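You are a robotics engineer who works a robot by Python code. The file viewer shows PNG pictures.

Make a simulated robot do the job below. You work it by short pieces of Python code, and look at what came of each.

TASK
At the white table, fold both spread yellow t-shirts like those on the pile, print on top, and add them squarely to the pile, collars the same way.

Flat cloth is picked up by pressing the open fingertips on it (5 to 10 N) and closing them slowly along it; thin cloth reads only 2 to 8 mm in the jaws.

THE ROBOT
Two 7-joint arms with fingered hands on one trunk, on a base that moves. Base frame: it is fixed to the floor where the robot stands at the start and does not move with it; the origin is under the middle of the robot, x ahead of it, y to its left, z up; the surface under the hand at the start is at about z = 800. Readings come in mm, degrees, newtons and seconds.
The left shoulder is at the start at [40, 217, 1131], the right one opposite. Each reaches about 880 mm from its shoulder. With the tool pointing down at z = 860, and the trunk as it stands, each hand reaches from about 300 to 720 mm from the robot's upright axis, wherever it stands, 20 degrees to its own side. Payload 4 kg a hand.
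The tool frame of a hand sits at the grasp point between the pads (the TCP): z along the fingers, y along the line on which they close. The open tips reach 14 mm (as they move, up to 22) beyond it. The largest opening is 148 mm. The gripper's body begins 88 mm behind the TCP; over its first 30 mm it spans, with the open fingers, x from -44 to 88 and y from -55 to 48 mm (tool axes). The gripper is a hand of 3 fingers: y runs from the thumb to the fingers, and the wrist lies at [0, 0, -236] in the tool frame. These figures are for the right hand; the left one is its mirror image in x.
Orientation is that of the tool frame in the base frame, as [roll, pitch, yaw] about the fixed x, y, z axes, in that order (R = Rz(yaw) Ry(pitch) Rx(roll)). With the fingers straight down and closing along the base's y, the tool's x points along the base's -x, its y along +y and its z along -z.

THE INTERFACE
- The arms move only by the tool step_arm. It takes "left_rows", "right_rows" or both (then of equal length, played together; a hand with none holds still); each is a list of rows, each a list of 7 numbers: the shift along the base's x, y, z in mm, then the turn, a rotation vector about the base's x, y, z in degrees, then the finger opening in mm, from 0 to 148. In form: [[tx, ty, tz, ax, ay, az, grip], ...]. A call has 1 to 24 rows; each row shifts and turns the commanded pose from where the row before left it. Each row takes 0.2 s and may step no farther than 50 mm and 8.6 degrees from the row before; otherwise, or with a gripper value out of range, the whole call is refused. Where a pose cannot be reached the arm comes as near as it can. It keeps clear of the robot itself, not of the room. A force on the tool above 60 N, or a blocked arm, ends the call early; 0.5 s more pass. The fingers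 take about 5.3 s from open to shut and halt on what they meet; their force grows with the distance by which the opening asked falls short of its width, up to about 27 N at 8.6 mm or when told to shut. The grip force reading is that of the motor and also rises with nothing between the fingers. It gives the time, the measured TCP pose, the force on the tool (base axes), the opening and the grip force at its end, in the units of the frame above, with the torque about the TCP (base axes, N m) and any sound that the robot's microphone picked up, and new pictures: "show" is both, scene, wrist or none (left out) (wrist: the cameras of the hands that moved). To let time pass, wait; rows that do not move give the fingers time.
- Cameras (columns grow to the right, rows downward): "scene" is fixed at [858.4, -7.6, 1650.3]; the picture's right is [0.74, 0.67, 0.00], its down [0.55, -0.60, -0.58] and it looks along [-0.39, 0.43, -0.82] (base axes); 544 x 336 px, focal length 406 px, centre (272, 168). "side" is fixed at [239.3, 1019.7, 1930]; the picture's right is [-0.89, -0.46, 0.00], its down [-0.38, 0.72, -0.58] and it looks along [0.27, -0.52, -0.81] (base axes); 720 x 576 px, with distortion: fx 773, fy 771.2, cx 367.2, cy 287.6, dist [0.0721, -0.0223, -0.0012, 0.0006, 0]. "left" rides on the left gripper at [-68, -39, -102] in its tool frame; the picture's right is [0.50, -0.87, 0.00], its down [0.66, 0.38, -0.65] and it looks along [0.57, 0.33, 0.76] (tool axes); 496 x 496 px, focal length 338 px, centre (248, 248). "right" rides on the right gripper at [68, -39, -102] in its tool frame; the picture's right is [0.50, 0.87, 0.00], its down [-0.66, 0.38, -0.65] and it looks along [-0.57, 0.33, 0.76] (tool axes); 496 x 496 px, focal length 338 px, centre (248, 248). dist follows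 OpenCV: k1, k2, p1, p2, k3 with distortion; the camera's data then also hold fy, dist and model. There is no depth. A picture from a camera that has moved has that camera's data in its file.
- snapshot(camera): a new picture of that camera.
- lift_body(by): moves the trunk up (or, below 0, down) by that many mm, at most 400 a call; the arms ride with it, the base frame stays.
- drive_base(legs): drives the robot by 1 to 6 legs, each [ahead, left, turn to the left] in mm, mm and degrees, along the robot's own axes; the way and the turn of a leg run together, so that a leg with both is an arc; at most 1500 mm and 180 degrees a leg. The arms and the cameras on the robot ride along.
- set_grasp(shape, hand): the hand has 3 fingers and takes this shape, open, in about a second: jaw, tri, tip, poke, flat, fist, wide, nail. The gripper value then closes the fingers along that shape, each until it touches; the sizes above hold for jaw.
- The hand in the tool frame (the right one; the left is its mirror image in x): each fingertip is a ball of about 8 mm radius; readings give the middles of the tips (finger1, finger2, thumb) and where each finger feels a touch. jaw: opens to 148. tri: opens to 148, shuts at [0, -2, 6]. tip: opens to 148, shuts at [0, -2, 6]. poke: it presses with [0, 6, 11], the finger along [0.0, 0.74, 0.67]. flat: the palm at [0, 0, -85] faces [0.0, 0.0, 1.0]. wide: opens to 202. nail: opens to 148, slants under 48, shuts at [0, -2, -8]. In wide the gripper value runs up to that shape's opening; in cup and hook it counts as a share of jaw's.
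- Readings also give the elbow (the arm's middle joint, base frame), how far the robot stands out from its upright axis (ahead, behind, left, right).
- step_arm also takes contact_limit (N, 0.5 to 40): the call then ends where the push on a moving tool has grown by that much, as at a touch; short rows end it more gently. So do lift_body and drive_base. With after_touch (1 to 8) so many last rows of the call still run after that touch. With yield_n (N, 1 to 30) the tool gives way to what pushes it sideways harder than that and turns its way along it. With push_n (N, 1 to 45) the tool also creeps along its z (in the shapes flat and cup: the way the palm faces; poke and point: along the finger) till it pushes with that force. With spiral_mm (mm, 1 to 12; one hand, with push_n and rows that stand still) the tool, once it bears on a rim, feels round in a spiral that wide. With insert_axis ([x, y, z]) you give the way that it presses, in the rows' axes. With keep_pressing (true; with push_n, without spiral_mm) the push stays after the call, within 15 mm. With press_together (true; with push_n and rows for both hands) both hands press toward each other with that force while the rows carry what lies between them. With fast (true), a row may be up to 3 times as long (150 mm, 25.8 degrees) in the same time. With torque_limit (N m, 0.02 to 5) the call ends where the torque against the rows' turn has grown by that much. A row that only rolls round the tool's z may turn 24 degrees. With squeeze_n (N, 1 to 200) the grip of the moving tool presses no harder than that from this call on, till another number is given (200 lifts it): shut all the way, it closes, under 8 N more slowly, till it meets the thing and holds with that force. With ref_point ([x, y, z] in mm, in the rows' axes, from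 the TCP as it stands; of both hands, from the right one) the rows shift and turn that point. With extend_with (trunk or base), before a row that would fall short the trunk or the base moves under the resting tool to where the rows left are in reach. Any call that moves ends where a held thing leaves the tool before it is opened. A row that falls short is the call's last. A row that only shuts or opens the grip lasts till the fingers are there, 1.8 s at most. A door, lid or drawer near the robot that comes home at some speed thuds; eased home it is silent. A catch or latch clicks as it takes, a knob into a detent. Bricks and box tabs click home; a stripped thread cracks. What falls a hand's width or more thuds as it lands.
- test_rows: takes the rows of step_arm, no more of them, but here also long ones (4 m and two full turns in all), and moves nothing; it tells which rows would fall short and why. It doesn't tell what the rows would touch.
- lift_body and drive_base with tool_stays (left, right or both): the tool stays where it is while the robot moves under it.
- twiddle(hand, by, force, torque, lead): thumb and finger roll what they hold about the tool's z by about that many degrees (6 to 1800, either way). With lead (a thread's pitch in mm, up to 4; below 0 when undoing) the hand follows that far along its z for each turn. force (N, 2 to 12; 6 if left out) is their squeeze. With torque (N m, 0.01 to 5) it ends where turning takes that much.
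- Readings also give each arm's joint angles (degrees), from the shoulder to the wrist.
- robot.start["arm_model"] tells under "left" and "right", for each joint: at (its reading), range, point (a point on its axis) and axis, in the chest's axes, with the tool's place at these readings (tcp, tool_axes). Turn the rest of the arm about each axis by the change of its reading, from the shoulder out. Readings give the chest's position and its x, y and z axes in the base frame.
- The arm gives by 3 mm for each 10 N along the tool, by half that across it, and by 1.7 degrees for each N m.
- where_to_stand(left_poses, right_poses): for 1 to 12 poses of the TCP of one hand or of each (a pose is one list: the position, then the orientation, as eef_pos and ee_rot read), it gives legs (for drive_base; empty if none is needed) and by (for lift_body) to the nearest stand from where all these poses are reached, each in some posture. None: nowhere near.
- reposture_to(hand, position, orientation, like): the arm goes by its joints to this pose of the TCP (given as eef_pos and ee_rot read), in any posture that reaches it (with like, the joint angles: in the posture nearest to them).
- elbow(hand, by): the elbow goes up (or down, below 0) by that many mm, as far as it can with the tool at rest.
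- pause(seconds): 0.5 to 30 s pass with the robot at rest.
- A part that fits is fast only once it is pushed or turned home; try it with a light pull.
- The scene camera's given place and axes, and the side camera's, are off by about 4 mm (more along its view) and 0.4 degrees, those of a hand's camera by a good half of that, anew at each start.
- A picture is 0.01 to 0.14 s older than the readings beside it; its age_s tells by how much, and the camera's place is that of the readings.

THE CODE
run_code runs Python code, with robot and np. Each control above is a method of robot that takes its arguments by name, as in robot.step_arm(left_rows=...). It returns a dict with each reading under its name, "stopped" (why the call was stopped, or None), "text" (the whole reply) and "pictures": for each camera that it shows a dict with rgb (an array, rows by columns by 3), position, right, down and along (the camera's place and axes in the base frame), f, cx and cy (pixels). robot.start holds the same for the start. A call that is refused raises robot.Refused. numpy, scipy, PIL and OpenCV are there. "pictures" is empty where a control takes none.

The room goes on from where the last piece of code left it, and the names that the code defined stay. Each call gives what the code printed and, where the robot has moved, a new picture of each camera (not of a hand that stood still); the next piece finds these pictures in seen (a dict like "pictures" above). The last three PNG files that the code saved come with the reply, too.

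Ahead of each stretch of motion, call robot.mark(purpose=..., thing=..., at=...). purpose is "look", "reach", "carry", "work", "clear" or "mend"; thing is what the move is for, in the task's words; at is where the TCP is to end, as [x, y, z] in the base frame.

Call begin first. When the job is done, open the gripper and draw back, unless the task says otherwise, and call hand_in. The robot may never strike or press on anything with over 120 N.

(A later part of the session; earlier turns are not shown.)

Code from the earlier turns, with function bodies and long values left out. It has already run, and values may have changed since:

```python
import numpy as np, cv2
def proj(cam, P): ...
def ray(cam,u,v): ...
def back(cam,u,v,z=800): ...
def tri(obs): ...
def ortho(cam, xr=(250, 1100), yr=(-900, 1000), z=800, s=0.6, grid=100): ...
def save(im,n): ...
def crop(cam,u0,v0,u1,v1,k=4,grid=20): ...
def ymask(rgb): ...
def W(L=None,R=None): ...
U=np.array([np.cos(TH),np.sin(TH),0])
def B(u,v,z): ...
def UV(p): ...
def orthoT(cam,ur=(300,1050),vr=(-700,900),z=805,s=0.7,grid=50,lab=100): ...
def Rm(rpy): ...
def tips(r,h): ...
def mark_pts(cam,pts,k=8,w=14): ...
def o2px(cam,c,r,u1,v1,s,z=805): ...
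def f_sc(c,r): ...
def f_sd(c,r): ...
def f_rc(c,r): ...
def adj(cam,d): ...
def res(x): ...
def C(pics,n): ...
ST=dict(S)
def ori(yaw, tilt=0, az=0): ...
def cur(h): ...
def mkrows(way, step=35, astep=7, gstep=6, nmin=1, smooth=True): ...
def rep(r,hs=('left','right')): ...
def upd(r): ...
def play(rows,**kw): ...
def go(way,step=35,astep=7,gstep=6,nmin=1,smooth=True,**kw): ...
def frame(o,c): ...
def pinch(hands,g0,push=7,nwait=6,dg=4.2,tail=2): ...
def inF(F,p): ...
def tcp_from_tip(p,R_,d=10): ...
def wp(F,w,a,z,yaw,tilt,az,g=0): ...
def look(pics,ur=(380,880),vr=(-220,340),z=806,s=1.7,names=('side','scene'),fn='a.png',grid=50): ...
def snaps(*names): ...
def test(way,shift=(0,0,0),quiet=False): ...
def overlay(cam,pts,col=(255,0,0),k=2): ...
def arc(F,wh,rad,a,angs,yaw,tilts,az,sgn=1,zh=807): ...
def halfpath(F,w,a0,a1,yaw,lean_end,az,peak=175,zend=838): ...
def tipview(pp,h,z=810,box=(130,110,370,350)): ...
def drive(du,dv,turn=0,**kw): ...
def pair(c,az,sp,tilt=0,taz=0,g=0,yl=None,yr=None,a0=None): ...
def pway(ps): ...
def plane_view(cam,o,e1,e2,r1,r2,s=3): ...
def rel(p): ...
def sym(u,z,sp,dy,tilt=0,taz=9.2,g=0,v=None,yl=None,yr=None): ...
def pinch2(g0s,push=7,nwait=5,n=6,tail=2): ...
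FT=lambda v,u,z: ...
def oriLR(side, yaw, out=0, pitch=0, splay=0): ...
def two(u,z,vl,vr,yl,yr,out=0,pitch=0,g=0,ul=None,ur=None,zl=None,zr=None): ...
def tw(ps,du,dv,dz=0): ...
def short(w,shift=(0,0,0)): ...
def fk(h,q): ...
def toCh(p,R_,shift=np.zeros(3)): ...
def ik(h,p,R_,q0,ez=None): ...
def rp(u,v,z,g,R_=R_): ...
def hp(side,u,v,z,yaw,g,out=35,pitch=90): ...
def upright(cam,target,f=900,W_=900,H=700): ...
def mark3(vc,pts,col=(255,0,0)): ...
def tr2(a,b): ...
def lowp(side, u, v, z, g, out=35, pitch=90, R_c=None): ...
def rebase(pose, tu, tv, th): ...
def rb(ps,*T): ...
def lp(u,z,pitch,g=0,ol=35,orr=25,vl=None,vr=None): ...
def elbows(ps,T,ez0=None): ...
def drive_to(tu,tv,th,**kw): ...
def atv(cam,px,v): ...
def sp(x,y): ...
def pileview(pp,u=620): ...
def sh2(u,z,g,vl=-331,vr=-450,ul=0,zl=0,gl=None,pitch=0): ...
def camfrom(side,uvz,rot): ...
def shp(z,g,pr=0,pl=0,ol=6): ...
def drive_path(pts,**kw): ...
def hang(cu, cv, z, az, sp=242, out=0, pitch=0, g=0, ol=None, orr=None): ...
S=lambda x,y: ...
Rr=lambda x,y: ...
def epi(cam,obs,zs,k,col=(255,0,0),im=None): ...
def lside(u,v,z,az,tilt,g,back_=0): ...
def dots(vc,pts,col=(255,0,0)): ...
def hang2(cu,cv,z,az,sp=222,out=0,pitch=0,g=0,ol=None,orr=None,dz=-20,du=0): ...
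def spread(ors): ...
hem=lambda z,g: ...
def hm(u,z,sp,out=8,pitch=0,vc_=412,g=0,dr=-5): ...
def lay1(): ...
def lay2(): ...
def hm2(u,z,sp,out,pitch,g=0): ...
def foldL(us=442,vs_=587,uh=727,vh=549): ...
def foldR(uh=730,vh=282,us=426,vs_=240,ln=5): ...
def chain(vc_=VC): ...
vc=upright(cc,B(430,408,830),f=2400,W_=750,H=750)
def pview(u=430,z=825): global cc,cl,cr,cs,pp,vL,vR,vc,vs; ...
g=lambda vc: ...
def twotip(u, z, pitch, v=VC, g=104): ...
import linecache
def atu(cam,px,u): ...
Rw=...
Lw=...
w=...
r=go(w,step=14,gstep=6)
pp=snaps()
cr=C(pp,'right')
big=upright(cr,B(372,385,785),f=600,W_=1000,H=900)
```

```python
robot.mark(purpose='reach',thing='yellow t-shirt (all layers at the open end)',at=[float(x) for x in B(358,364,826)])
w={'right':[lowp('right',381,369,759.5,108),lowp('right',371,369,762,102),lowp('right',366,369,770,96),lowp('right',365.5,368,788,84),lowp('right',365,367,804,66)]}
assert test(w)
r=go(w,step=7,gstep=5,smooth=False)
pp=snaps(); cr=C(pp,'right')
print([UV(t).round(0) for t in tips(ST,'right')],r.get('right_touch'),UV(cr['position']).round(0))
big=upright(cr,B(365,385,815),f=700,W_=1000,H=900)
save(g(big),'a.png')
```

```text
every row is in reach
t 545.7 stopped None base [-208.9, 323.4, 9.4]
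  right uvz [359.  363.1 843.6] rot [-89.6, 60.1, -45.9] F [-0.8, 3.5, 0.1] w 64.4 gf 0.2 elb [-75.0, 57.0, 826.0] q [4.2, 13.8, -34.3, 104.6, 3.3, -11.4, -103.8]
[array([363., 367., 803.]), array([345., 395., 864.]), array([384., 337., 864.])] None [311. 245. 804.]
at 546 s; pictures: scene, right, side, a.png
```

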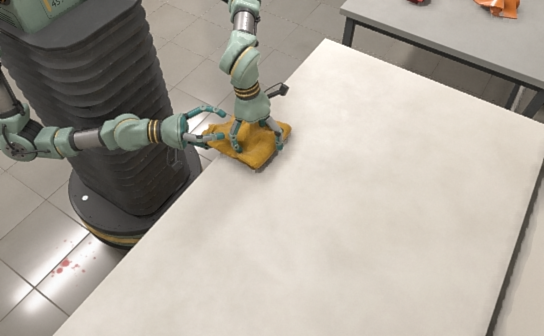

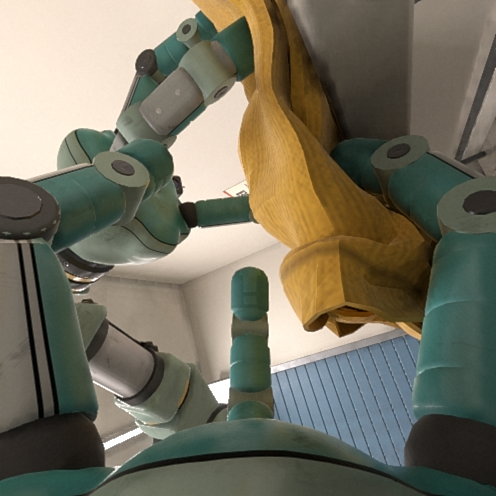

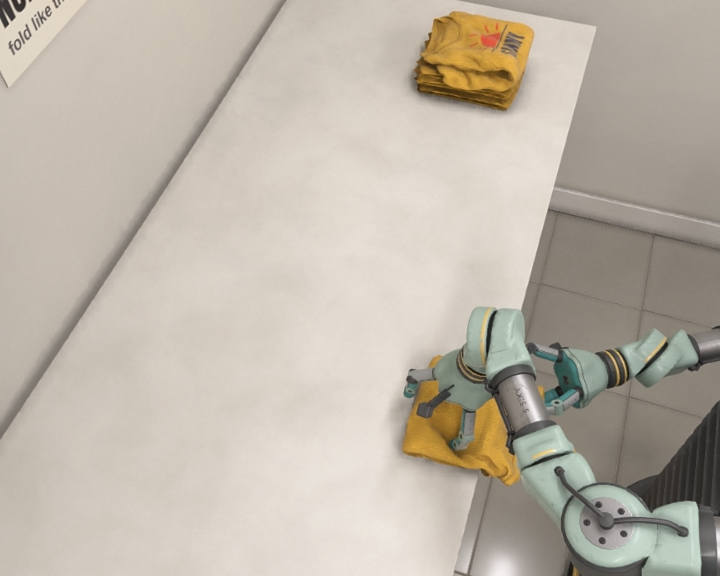

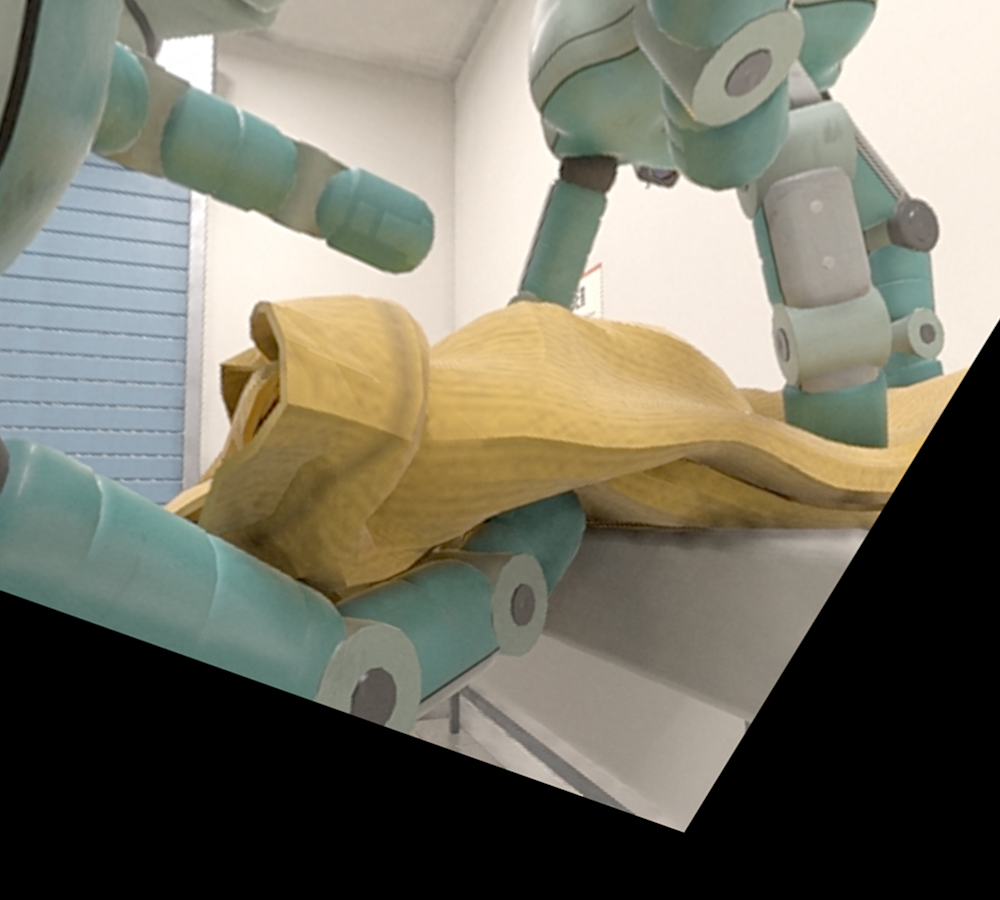

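```python
w={'right':[lowp('right',366,366,812,54),lowp('right',368,366,815,30),lowp('right',368,366,815,0,R_c=16),lowp('right',368,366,815.2,0,R_c=16)]}
r=go(w,step=8,gstep=5,smooth=False)
r=play({'right_rows':[[0,0,0,0,0,0,0]]*2}); rep(r,['right'])
pp=snaps(); cr=C(pp,'right')
print([UV(t).round(0) for t in tips(ST,'right')],r.get('right_touch'),UV(cr['position']).round(0))
big=upright(cr,B(365,385,815),f=700,W_=1000,H=900)
save(g(big),'a.png')
look(pp,ur=(270,560),vr=(280,560),z=825,s=2.6,fn='c.png')
```

```text
t 550.1 stopped None base [-208.9, 323.4, 9.4]
  right uvz [362.7 361.9 832.1] rot [-89.6, 60.1, -45.4] F [-1.1, 2.9, 0.8] w 19.9 gf 27.1 elb [-71.0, 55.0, 827.0] q [4.9, 14.3, -34.9, 101.7, 2.8, -8.3, -104.0]
t 550.6 stopped None base [-208.9, 323.4, 9.4]
  right uvz [362.5 362.  831.8] rot [-89.7, 60.1, -45.4] F [-0.8, 3.3, 0.5] w 19.9 gf 26.7 elb [-71.0, 55.0, 827.0] q [4.9, 14.3, -34.9, 101.7, 2.7, -8.3, -104.0]
[array([366., 362., 820.]), array([361., 367., 837.]), array([371., 355., 838.])] None [316. 244. 792.]
at 551 s; pictures: scene, right, side, a.png, c.png
```

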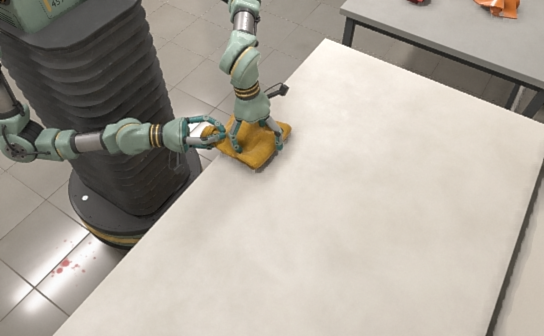

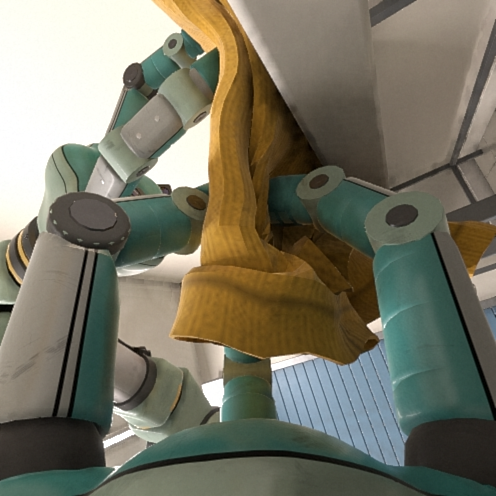

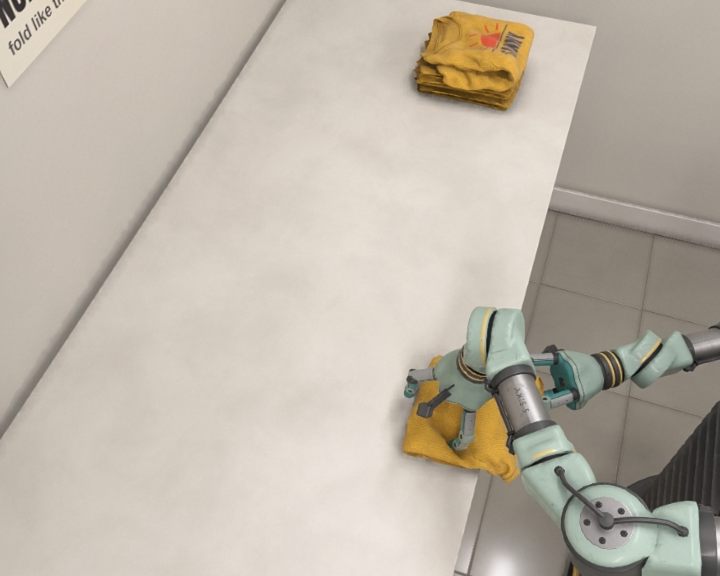

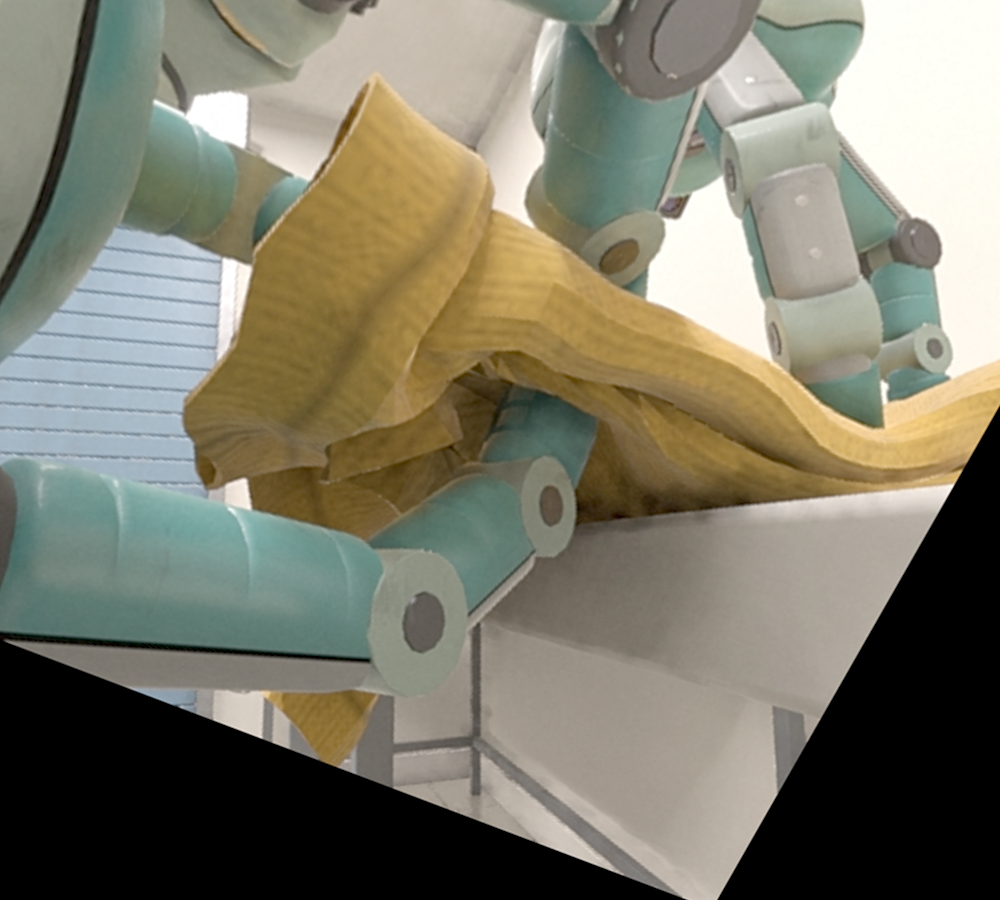

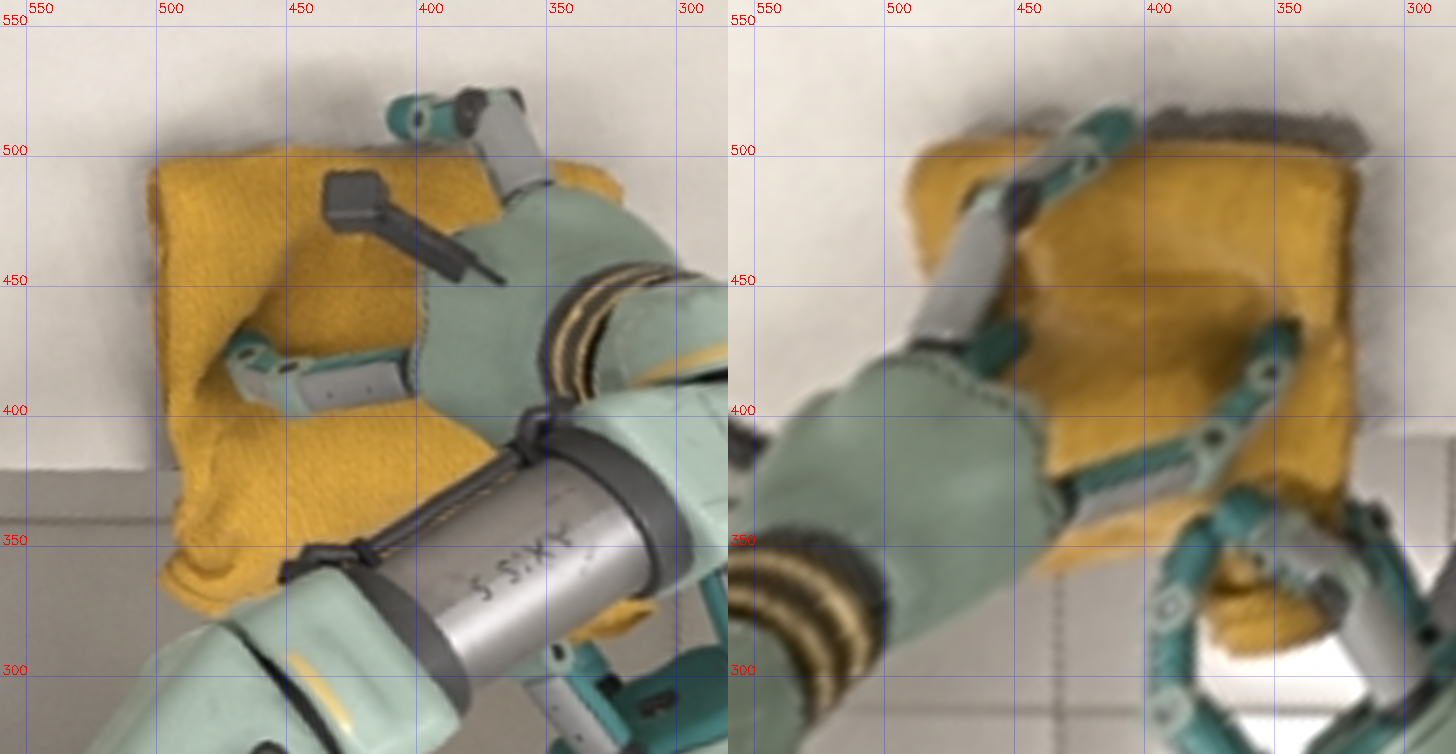

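```python
Lw=[twotip(424,862,14,v=412),hp('left',400,475,905,116,104,14,38),hp('left',318,505,872,143,108,29,70),hp('left',290,495,812,159,116,35,90),lowp('left',312,486,730,122)]
f0=np.array(ST['left_fingertips'])
for p_ in Lw:
    f=f0.copy(); f[:,:2]*=(7+.5*p_[2])/59
    print([UV(p_[0]+p_[1].apply(x)).round(0) for x in f],'wrist',UV(p_[0]+p_[1].apply([0,0,-236])).round(0),'cam',UV(p_[0]+p_[1].apply([-68,-39,-102])).round(0))
s=short({'left':Lw}); print(s); assert 'short' not in s
robot.mark(purpose='reach',thing='yellow t-shirt (all layers at the open end)',at=[float(x) for x in Lw[-1][0]])
r=go({'left':Lw},step=26,astep=7)
pp=snaps(); cl=C(pp,'left')
print([UV(t).round(0) for t in tips(ST,'left')],UV(cl['position']).round(0))
bigL=upright(cl,B(355,440,790),f=900,W_=1000,H=900)
save(g(bigL),'a.png')
look(pp,ur=(270,560),vr=(280,560),z=825,s=2.6,fn='c.png')
```

```text
[array([424., 464., 862.]), array([423., 360., 862.]), array([511., 412., 883.])] wrist [ 394.  412. 1104.] cam [464. 480. 983.]
[array([370., 516., 873.]), array([378., 420., 911.]), array([446., 492., 940.])] wrist [ 253.  535. 1093.] cam [358. 576. 987.]
[array([303., 522., 814.]), array([292., 455., 897.]), array([350., 544., 908.])] wrist [116. 624. 946.] cam [254. 626. 875.]
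[array([287., 497., 746.]), array([253., 451., 844.]), array([320., 543., 846.])] wrist [ 88. 636. 812.] cam [237. 615. 773.]
[array([312., 486., 729.]), array([276., 437., 832.]), array([346., 535., 833.])] wrist [113. 625. 798.] cam [262. 604. 759.]
every row is in reach
t 555.0 stopped None base [-209.0, 323.4, 9.4]
  left uvz [304.1 491.5 793.1] rot [-89.9, -60.1, -115.8] F [0.5, 2.4, 0.4] w 120.5 gf 0.1 elb [-265.0, 671.0, 842.0] q [-11.1, 22.5, -14.9, 103.3, -63.3, 19.5, -48.8]
[array([309., 488., 724.]), array([276., 439., 827.]), array([343., 537., 827.])] [260. 606. 754.]
at 555 s; pictures: scene, left, side, a.png, c.png
```

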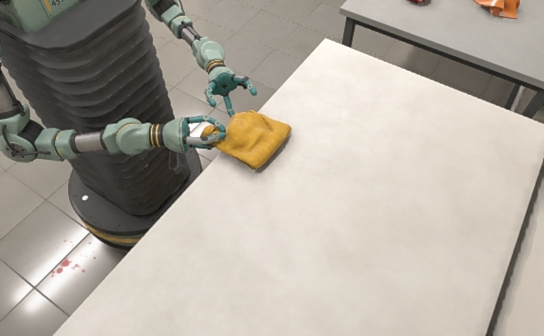

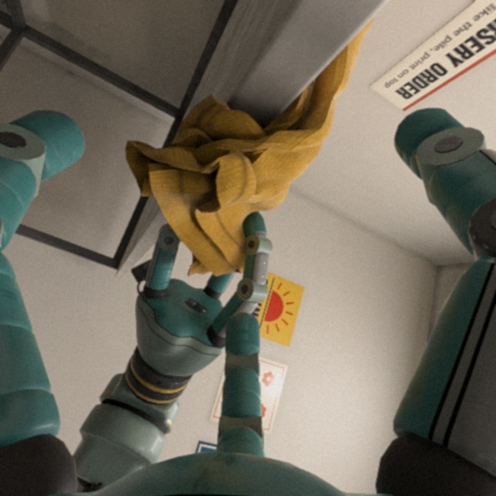

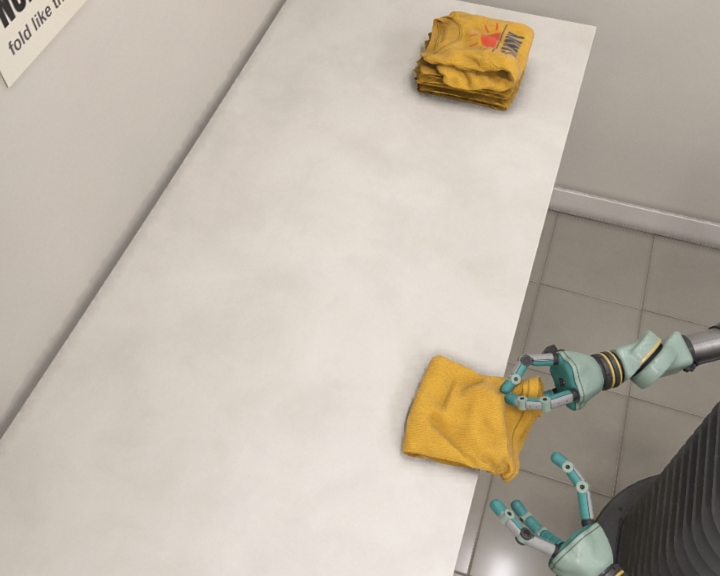

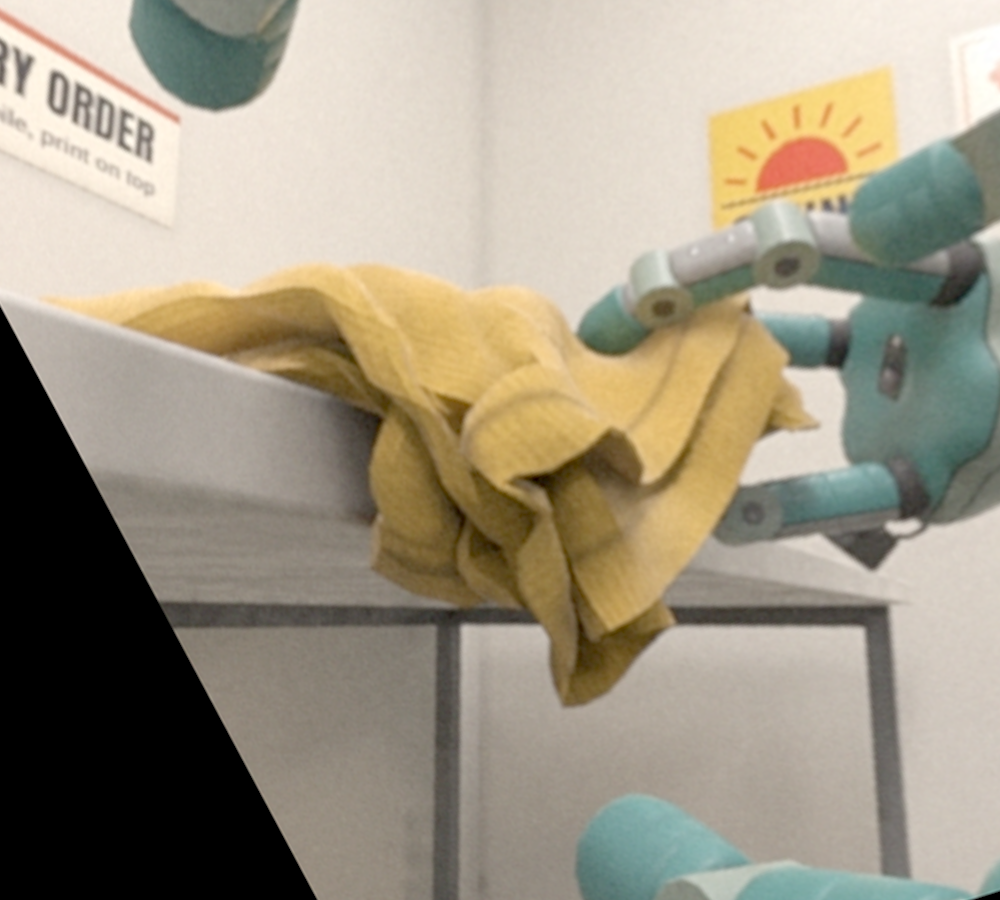

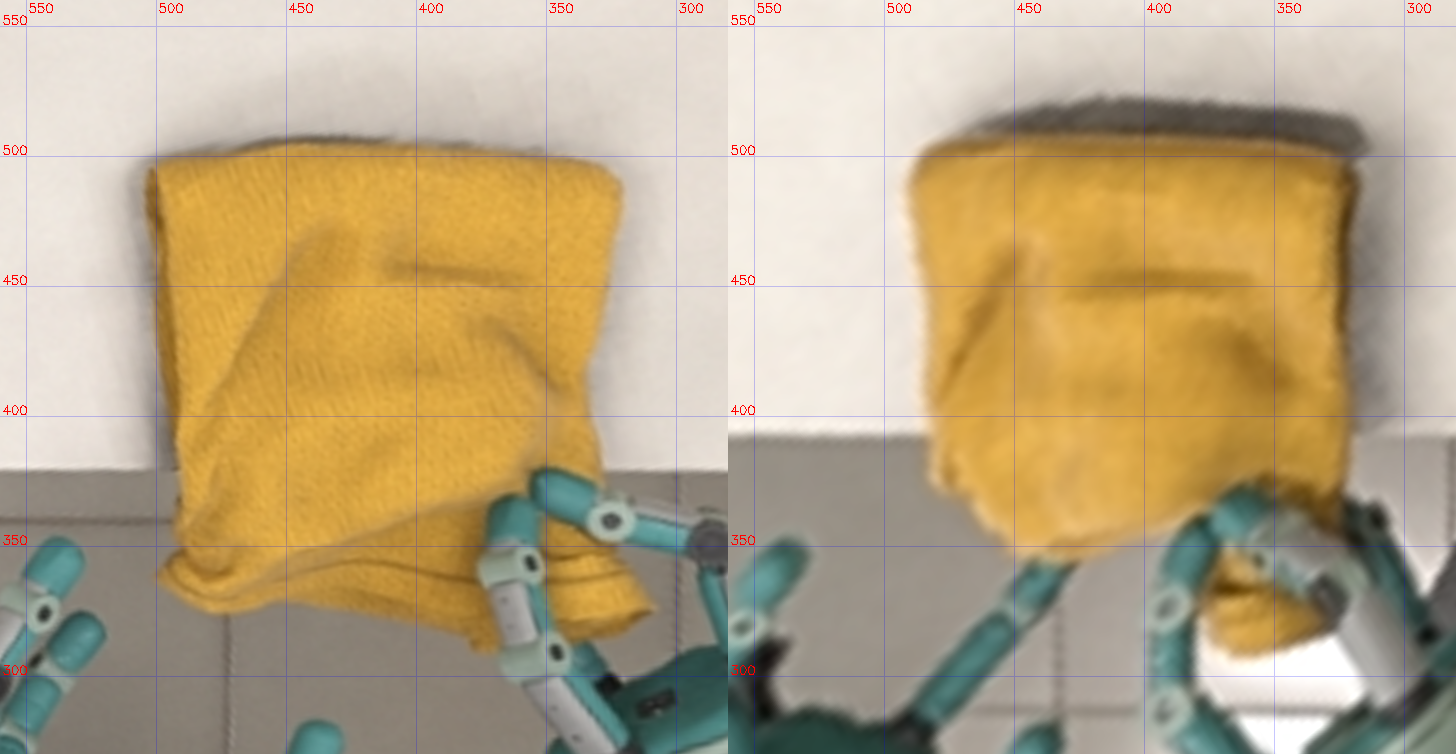

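```python
for nm,px,us in (('collar L corner',(378,565),(370,378)),('collar low',(470,603),(362,372)),('hem low',(568,705),(335,345)),('edge',(385,410),(379,))):
    print(nm,[atu(bigL,px,u) for u in us])
w={'left':[lowp('left',348,473,725,124),lowp('left',384,464,735,122),lowp('left',386,463,754,112)]}
assert test(w)
r=go(w,step=14,gstep=6)
pp=snaps('left'); cl=C(pp,'left')
print([UV(t).round(0) for t in tips(ST,'left')],r.get('left_touch'),UV(cl['position']).round(0))
big=upright(cl,B(372,450,785),f=600,W_=1000,H=900)
save(g(big),'a.png')
```

```text
collar L corner [array([370., 462., 765.]), array([378., 452., 765.])]
collar low [array([362., 441., 757.]), array([372., 424., 758.])]
hem low [array([335., 450., 738.]), array([345., 429., 736.])]
edge [array([379., 449., 800.])]
every row is in reach
t 558.0 stopped None base [-208.9, 323.4, 9.4]
  left uvz [380.9 466.1 816.7] rot [-90.3, -59.5, -115.5] F [1.1, 1.8, -0.2] w 108.5 gf 0.0 elb [-180.0, 698.0, 849.0] q [4.1, 25.6, -27.0, 97.8, -64.2, 8.5, -36.1]
[array([386., 462., 754.]), array([354., 418., 848.]), array([418., 507., 849.])] None [337. 580. 779.]
at 558 s; pictures: scene, left, side, a.png
```

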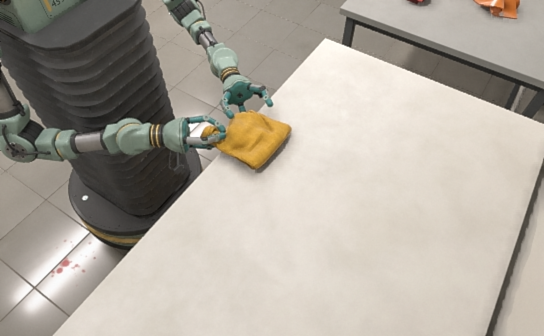

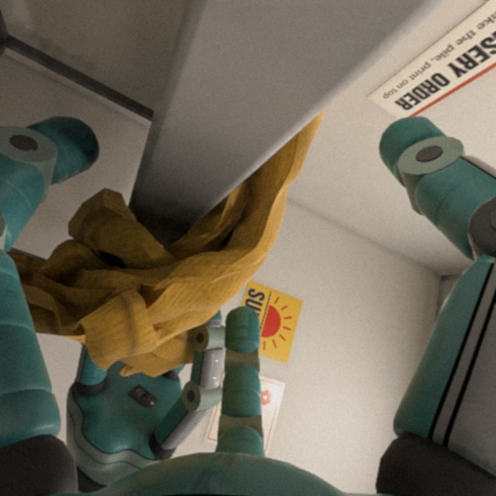

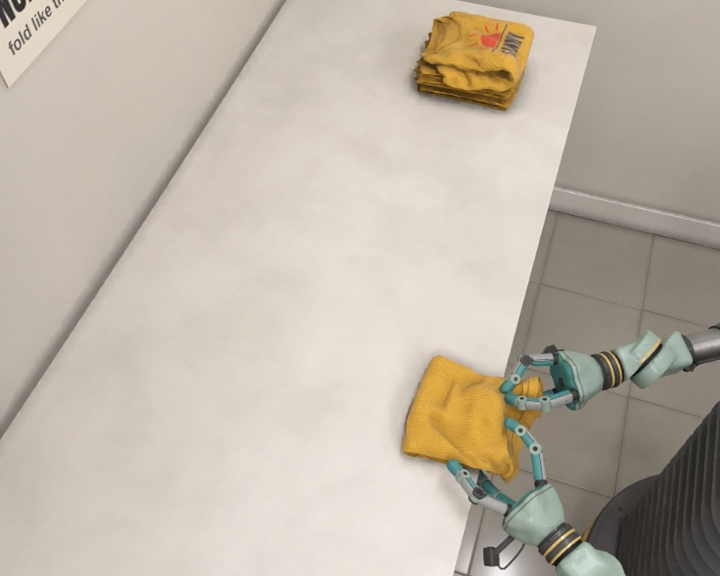

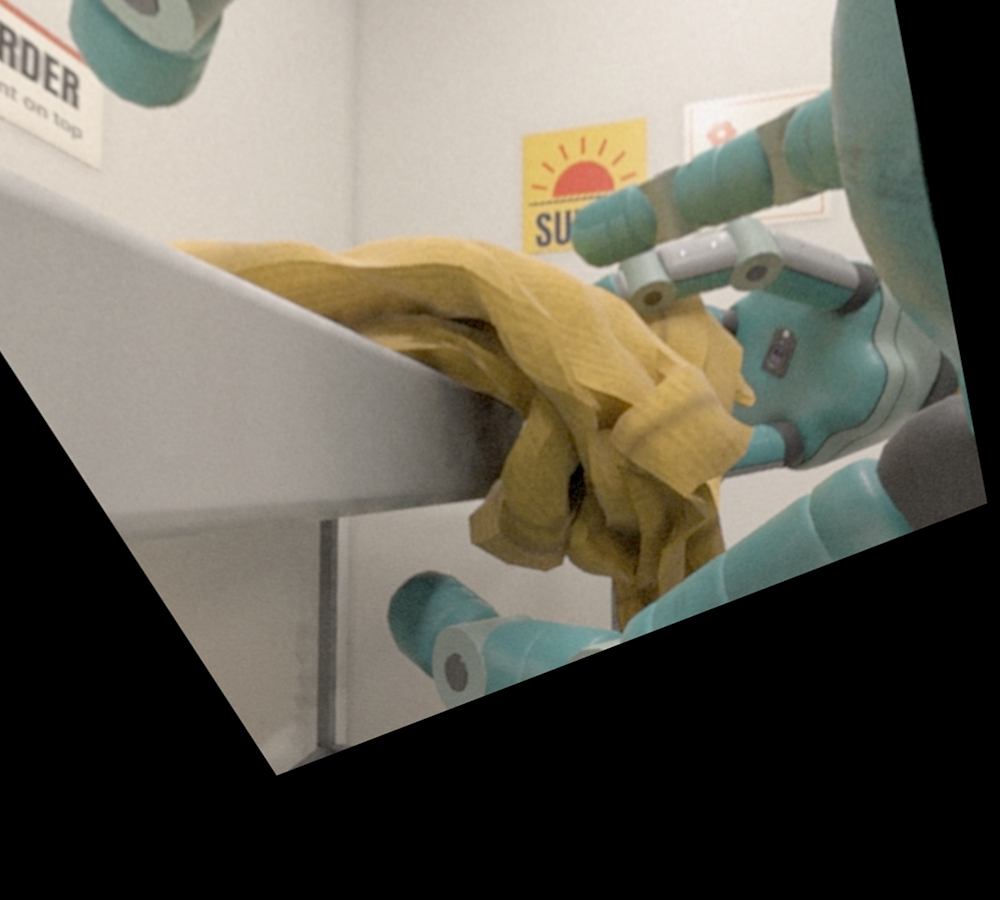

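```python
for nm,o in (('corner',[(bigL,375,565),(big,472,538)]),('corner top',[(bigL,380,520),(big,472,510)]),('low',[(bigL,465,603),(big,560,568)]),('top',[(bigL,392,405),(big,535,400)]),('hem corner',[(bigL,463,440),(big,615,440)]),('hem low',[(bigL,520,590),(big,615,575)])):
    X,e=tri(o); print(nm,UV(X).round(0),np.round(e,1))
print(atu(big,(523,420),379),atu(big,(385,343),379),atu(big,(330,318),379))
save(cv2.resize(g(big)[250:680,330:800],None,fx=2.2,fy=2.2,interpolation=cv2.INTER_CUBIC),'a.png')
```

```text
corner [377. 454. 765.] [0.1 0.1]
corner top [376. 455. 773.] [1.6 1.6]
low [359. 446. 758.] [0.7 0.7]
top [359. 474. 793.] [0.3 0.3]
hem corner [345. 471. 786.] [0.1 0.1]
hem low [346. 448. 759.] [1.1 1.1]
[379. 396. 797.] [379. 494. 800.] [379. 510. 800.]
at 558 s; pictures: a.png
```

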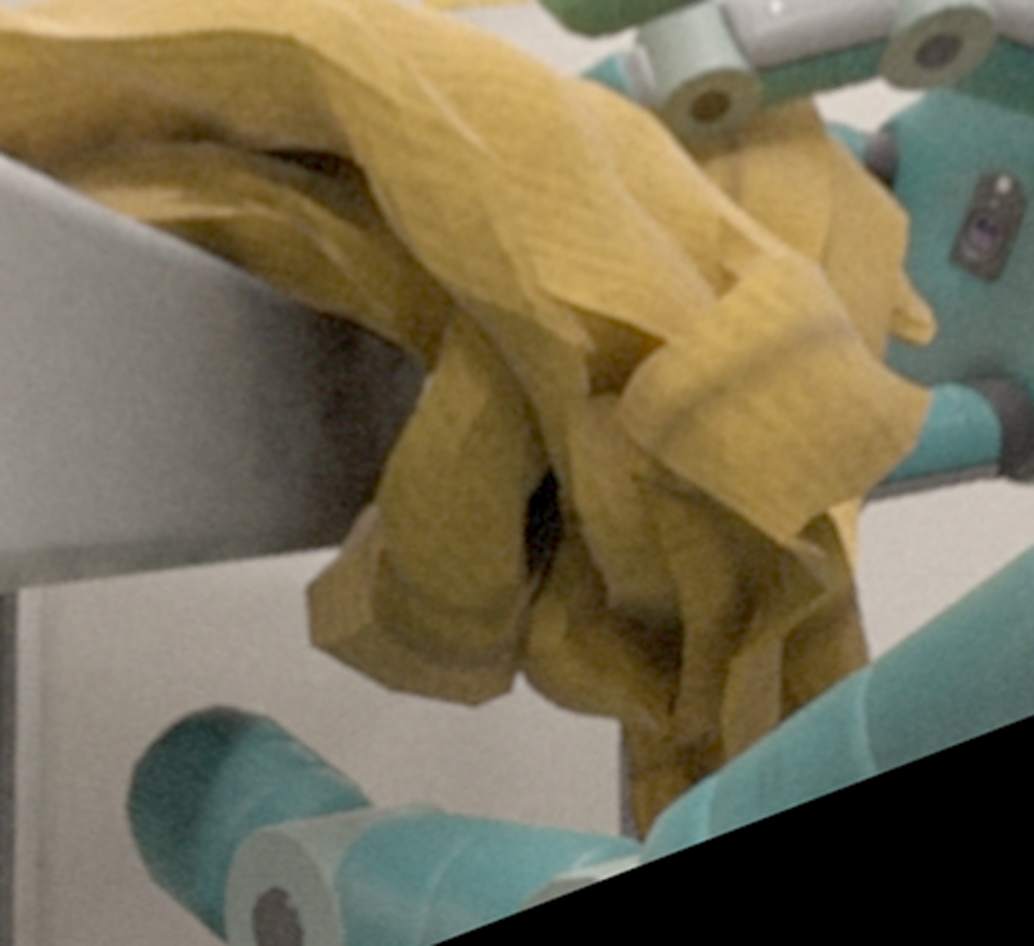

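```python
w={'left':[lowp('left',388,453,760.5,106),lowp('left',379,451,761.5,104),lowp('left',370.5,451,763,101),lowp('left',366.5,452,771,96),lowp('left',366,454,789,84),lowp('left',366,456,805,66)]}
assert test(w)
r=go(w,step=7,gstep=5,smooth=False)
pp=snaps(); cl=C(pp,'left')
print([UV(t).round(0) for t in tips(ST,'left')],r.get('left_touch'),UV(cl['position']).round(0))
big=upright(cl,B(362,450,815),f=800,W_=1000,H=900)
save(g(big),'a.png')
```

```text
every row is in reach
t 560.5 stopped None base [-208.9, 323.4, 9.4]
  left uvz [360.4 459.8 844.5] rot [-89.9, -60.2, -115.8] F [0.9, 2.3, -0.1] w 66.1 gf 0.1 elb [-180.0, 740.0, 871.0] q [6.2, 33.5, -36.9, 106.5, -58.4, -5.2, -28.7]
[array([366., 457., 803.]), array([345., 428., 865.]), array([385., 485., 865.])] None [316. 574. 805.]
at 561 s; pictures: scene, left, side, a.png
```

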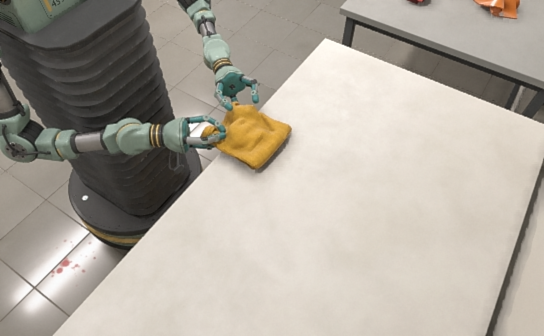

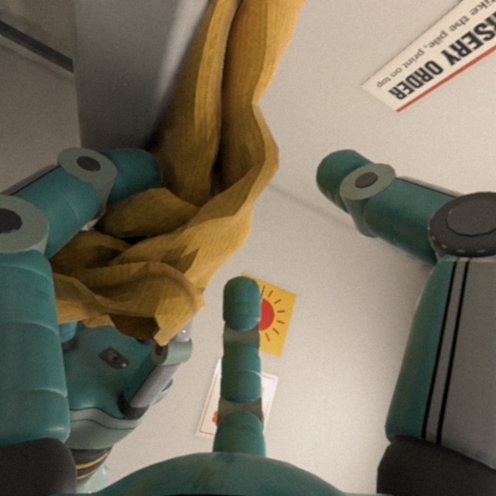

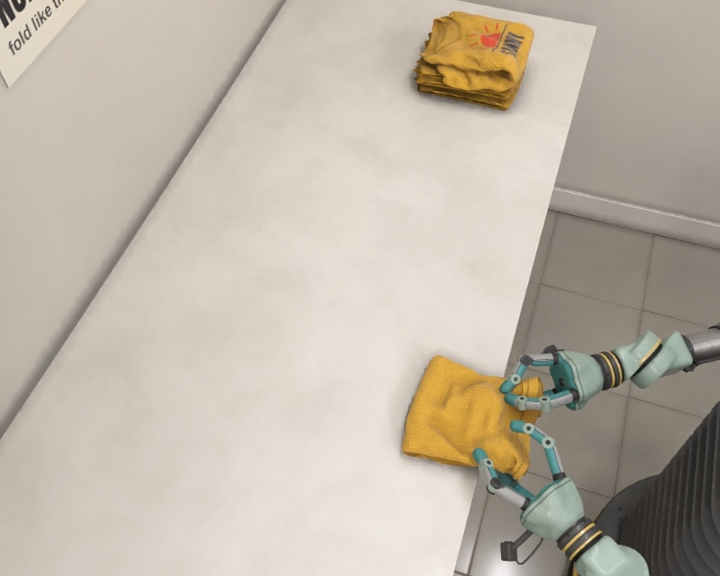

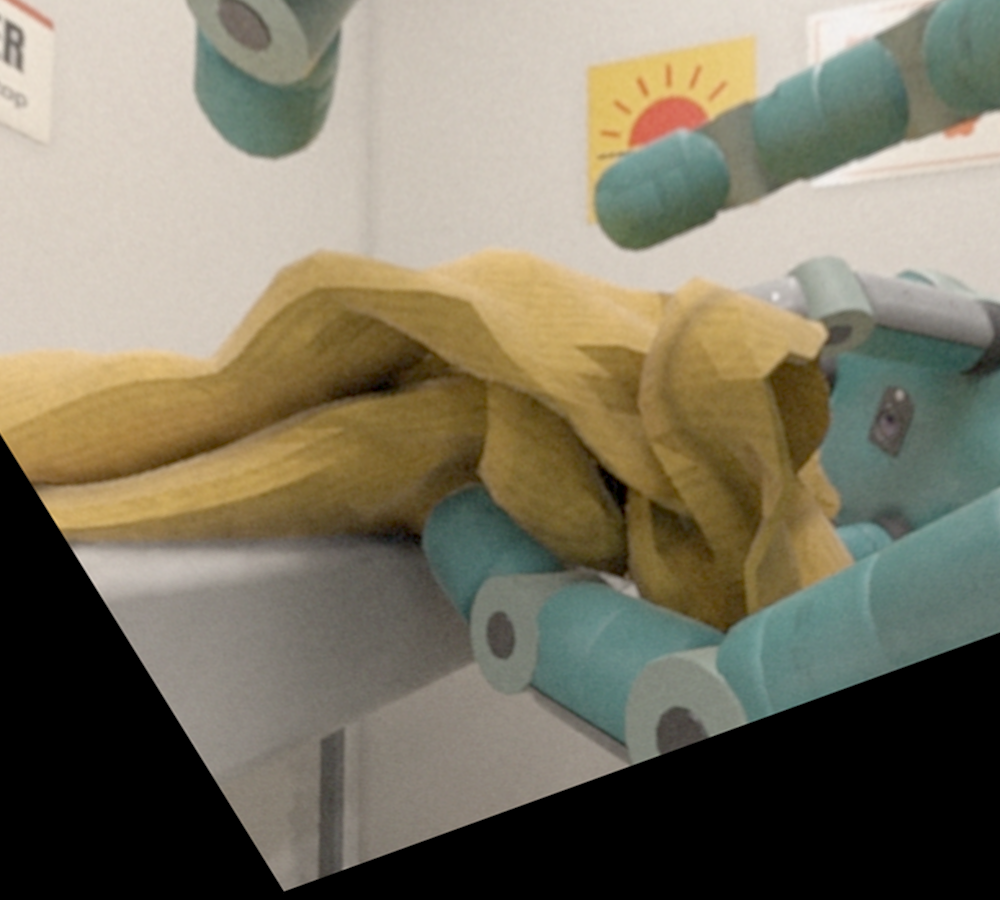

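```python
w={'left':[lowp('left',372,457,816,56),lowp('left',374,458,819,30),lowp('left',374,458,819,0,R_c=16),lowp('left',374,458,819.2,0,R_c=16)]}
r=go(w,step=8,gstep=5,smooth=False)
r=play({'left_rows':[[0,0,0,0,0,0,0]]*2}); rep(r,['left'])
pp=snaps(); cl=C(pp,'left')
print([UV(t).round(0) for t in tips(ST,'left')],r.get('left_touch'),UV(cl['position']).round(0))
big=upright(cl,B(368,455,825),f=900,W_=1000,H=900)
save(g(big),'a.png')
look(pp,ur=(270,560),vr=(280,560),z=825,s=2.6,fn='c.png')
```

```text
t 564.4 stopped None base [-208.9, 323.4, 9.4]
  left uvz [368.1 462.4 836.2] rot [-90.4, -59.5, -115.3] F [0.8, 1.9, 0.3] w 18.5 gf 26.8 elb [-179.0, 730.0, 866.0] q [5.9, 31.7, -34.5, 103.9, -60.5, -1.7, -30.0]
t 564.9 stopped None base [-208.9, 323.4, 9.4]
  left uvz [368.3 462.1 836. ] rot [-90.4, -59.5, -115.3] F [1.1, 2.0, 0.0] w 18.5 gf 26.6 elb [-179.0, 730.0, 866.0] q [6.0, 31.7, -34.6, 103.8, -60.5, -1.7, -30.0]
[array([371., 460., 824.]), array([367., 454., 844.]), array([376., 469., 842.])] None [324. 577. 798.]
at 565 s; pictures: scene, left, side, a.png, c.png
```

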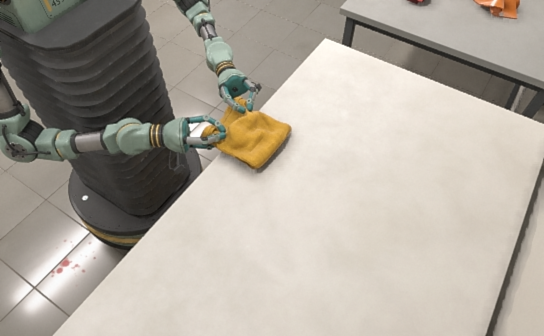

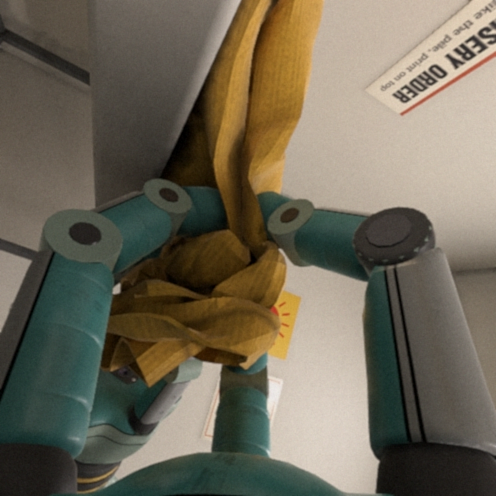

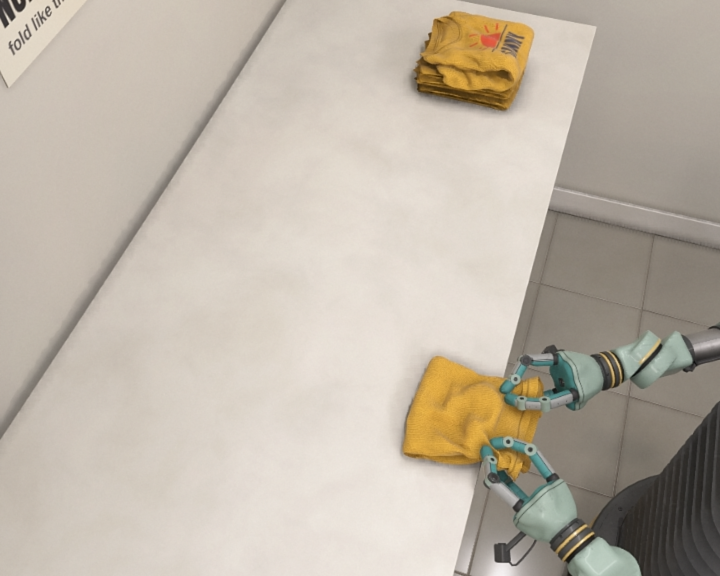

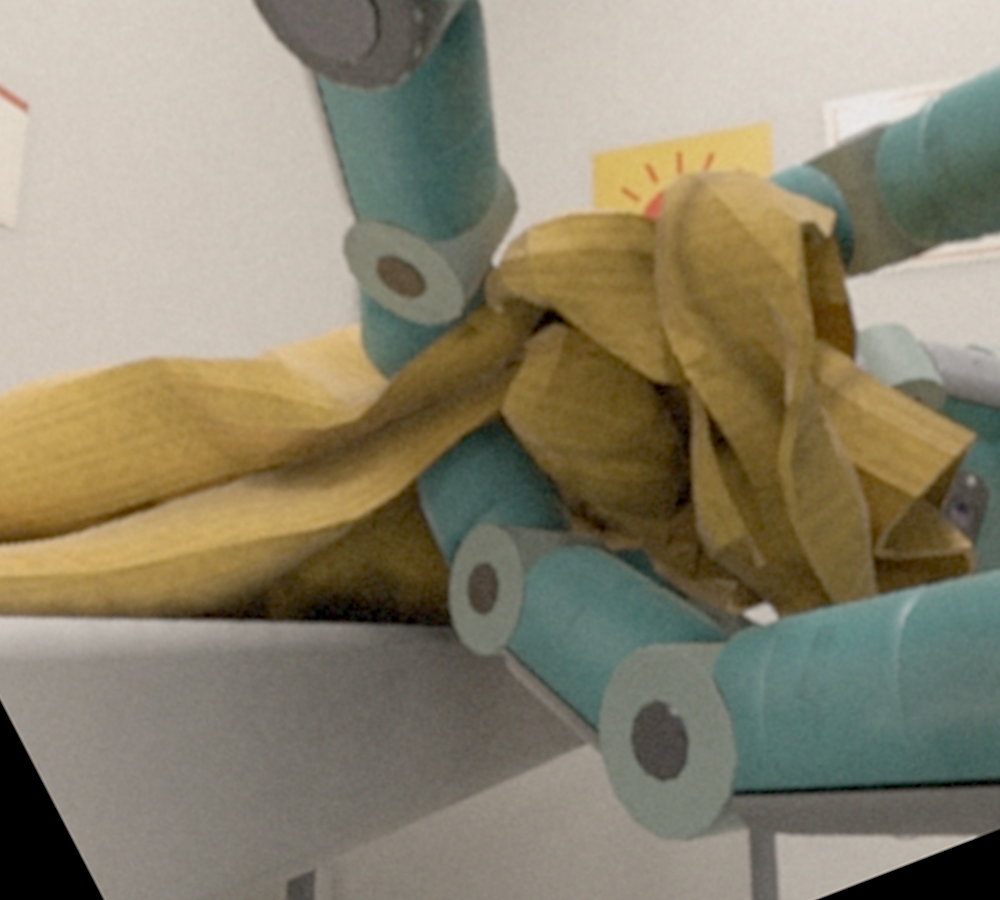

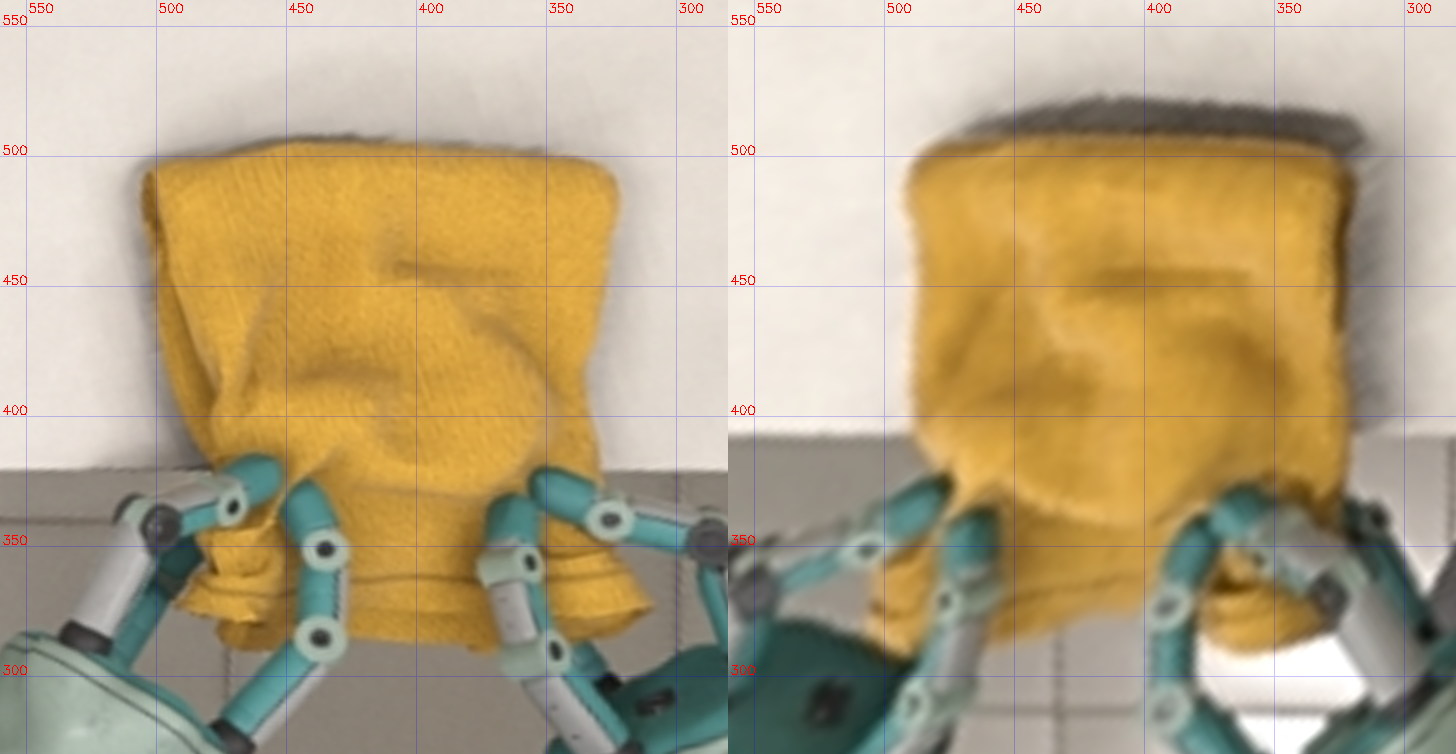

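```python
VL,VR=459.5,361.5
def lift2(u,z,p,vl=None,vr=None):
    a=np.radians(p); return two(u,z,VL if vl is None else vl,VR if vr is None else vr,159,39,35,p,0,ul=u+5*np.sin(a),zl=z-5*np.cos(a))
up=[lift2(370,860,86),lift2(382,890,74),lift2(408,925,55),lift2(445,955,34),lift2(476,990,14)]
s=short(pway(up+[lift2(485,1080,0)])); print(s); assert 'short' not in s
robot.mark(purpose='carry',thing='yellow t-shirt (folded)',at=[float(x) for x in B(470,410,1000)])
r=go(pway(up),step=16,astep=5)
pp=snaps()
vL=upright(C(pp,'left'),B(480,420,920),f=500); vR=upright(C(pp,'right'),B(480,400,920),f=500)
save(np.hstack([vL['rgb'],vR['rgb']]),'a.png')
vs=upright(C(pp,'side'),B(480,410,920),f=3000,W_=750,H=750); vc=upright(C(pp,'scene'),B(480,410,920),f=1900,W_=750,H=750)
save(np.hstack([vs['rgb'],vc['rgb']]),'b.png')
```

```text
every row is in reach
t 569.2 stopped None base [-208.9, 323.4, 9.4]
  left uvz [474.3 465.7 993.5] rot [155.2, -29.3, -18.7] F [0.3, -2.3, -0.8] w 16.3 gf 26.9 elb [71.0, 783.0, 1215.0] q [97.6, 35.6, -103.1, 78.2, 136.7, -59.9, -76.5]
  right uvz [473.7 356.7 998.5] rot [155.3, 29.0, -142.6] F [-1.0, 2.9, -0.4] w 18.4 gf 27.4 elb [206.0, 117.0, 1051.0] q [65.4, 11.8, -37.3, 76.5, 102.6, -110.5, -43.5]
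at 569 s; pictures: scene, right, left, side, a.png, b.png
```

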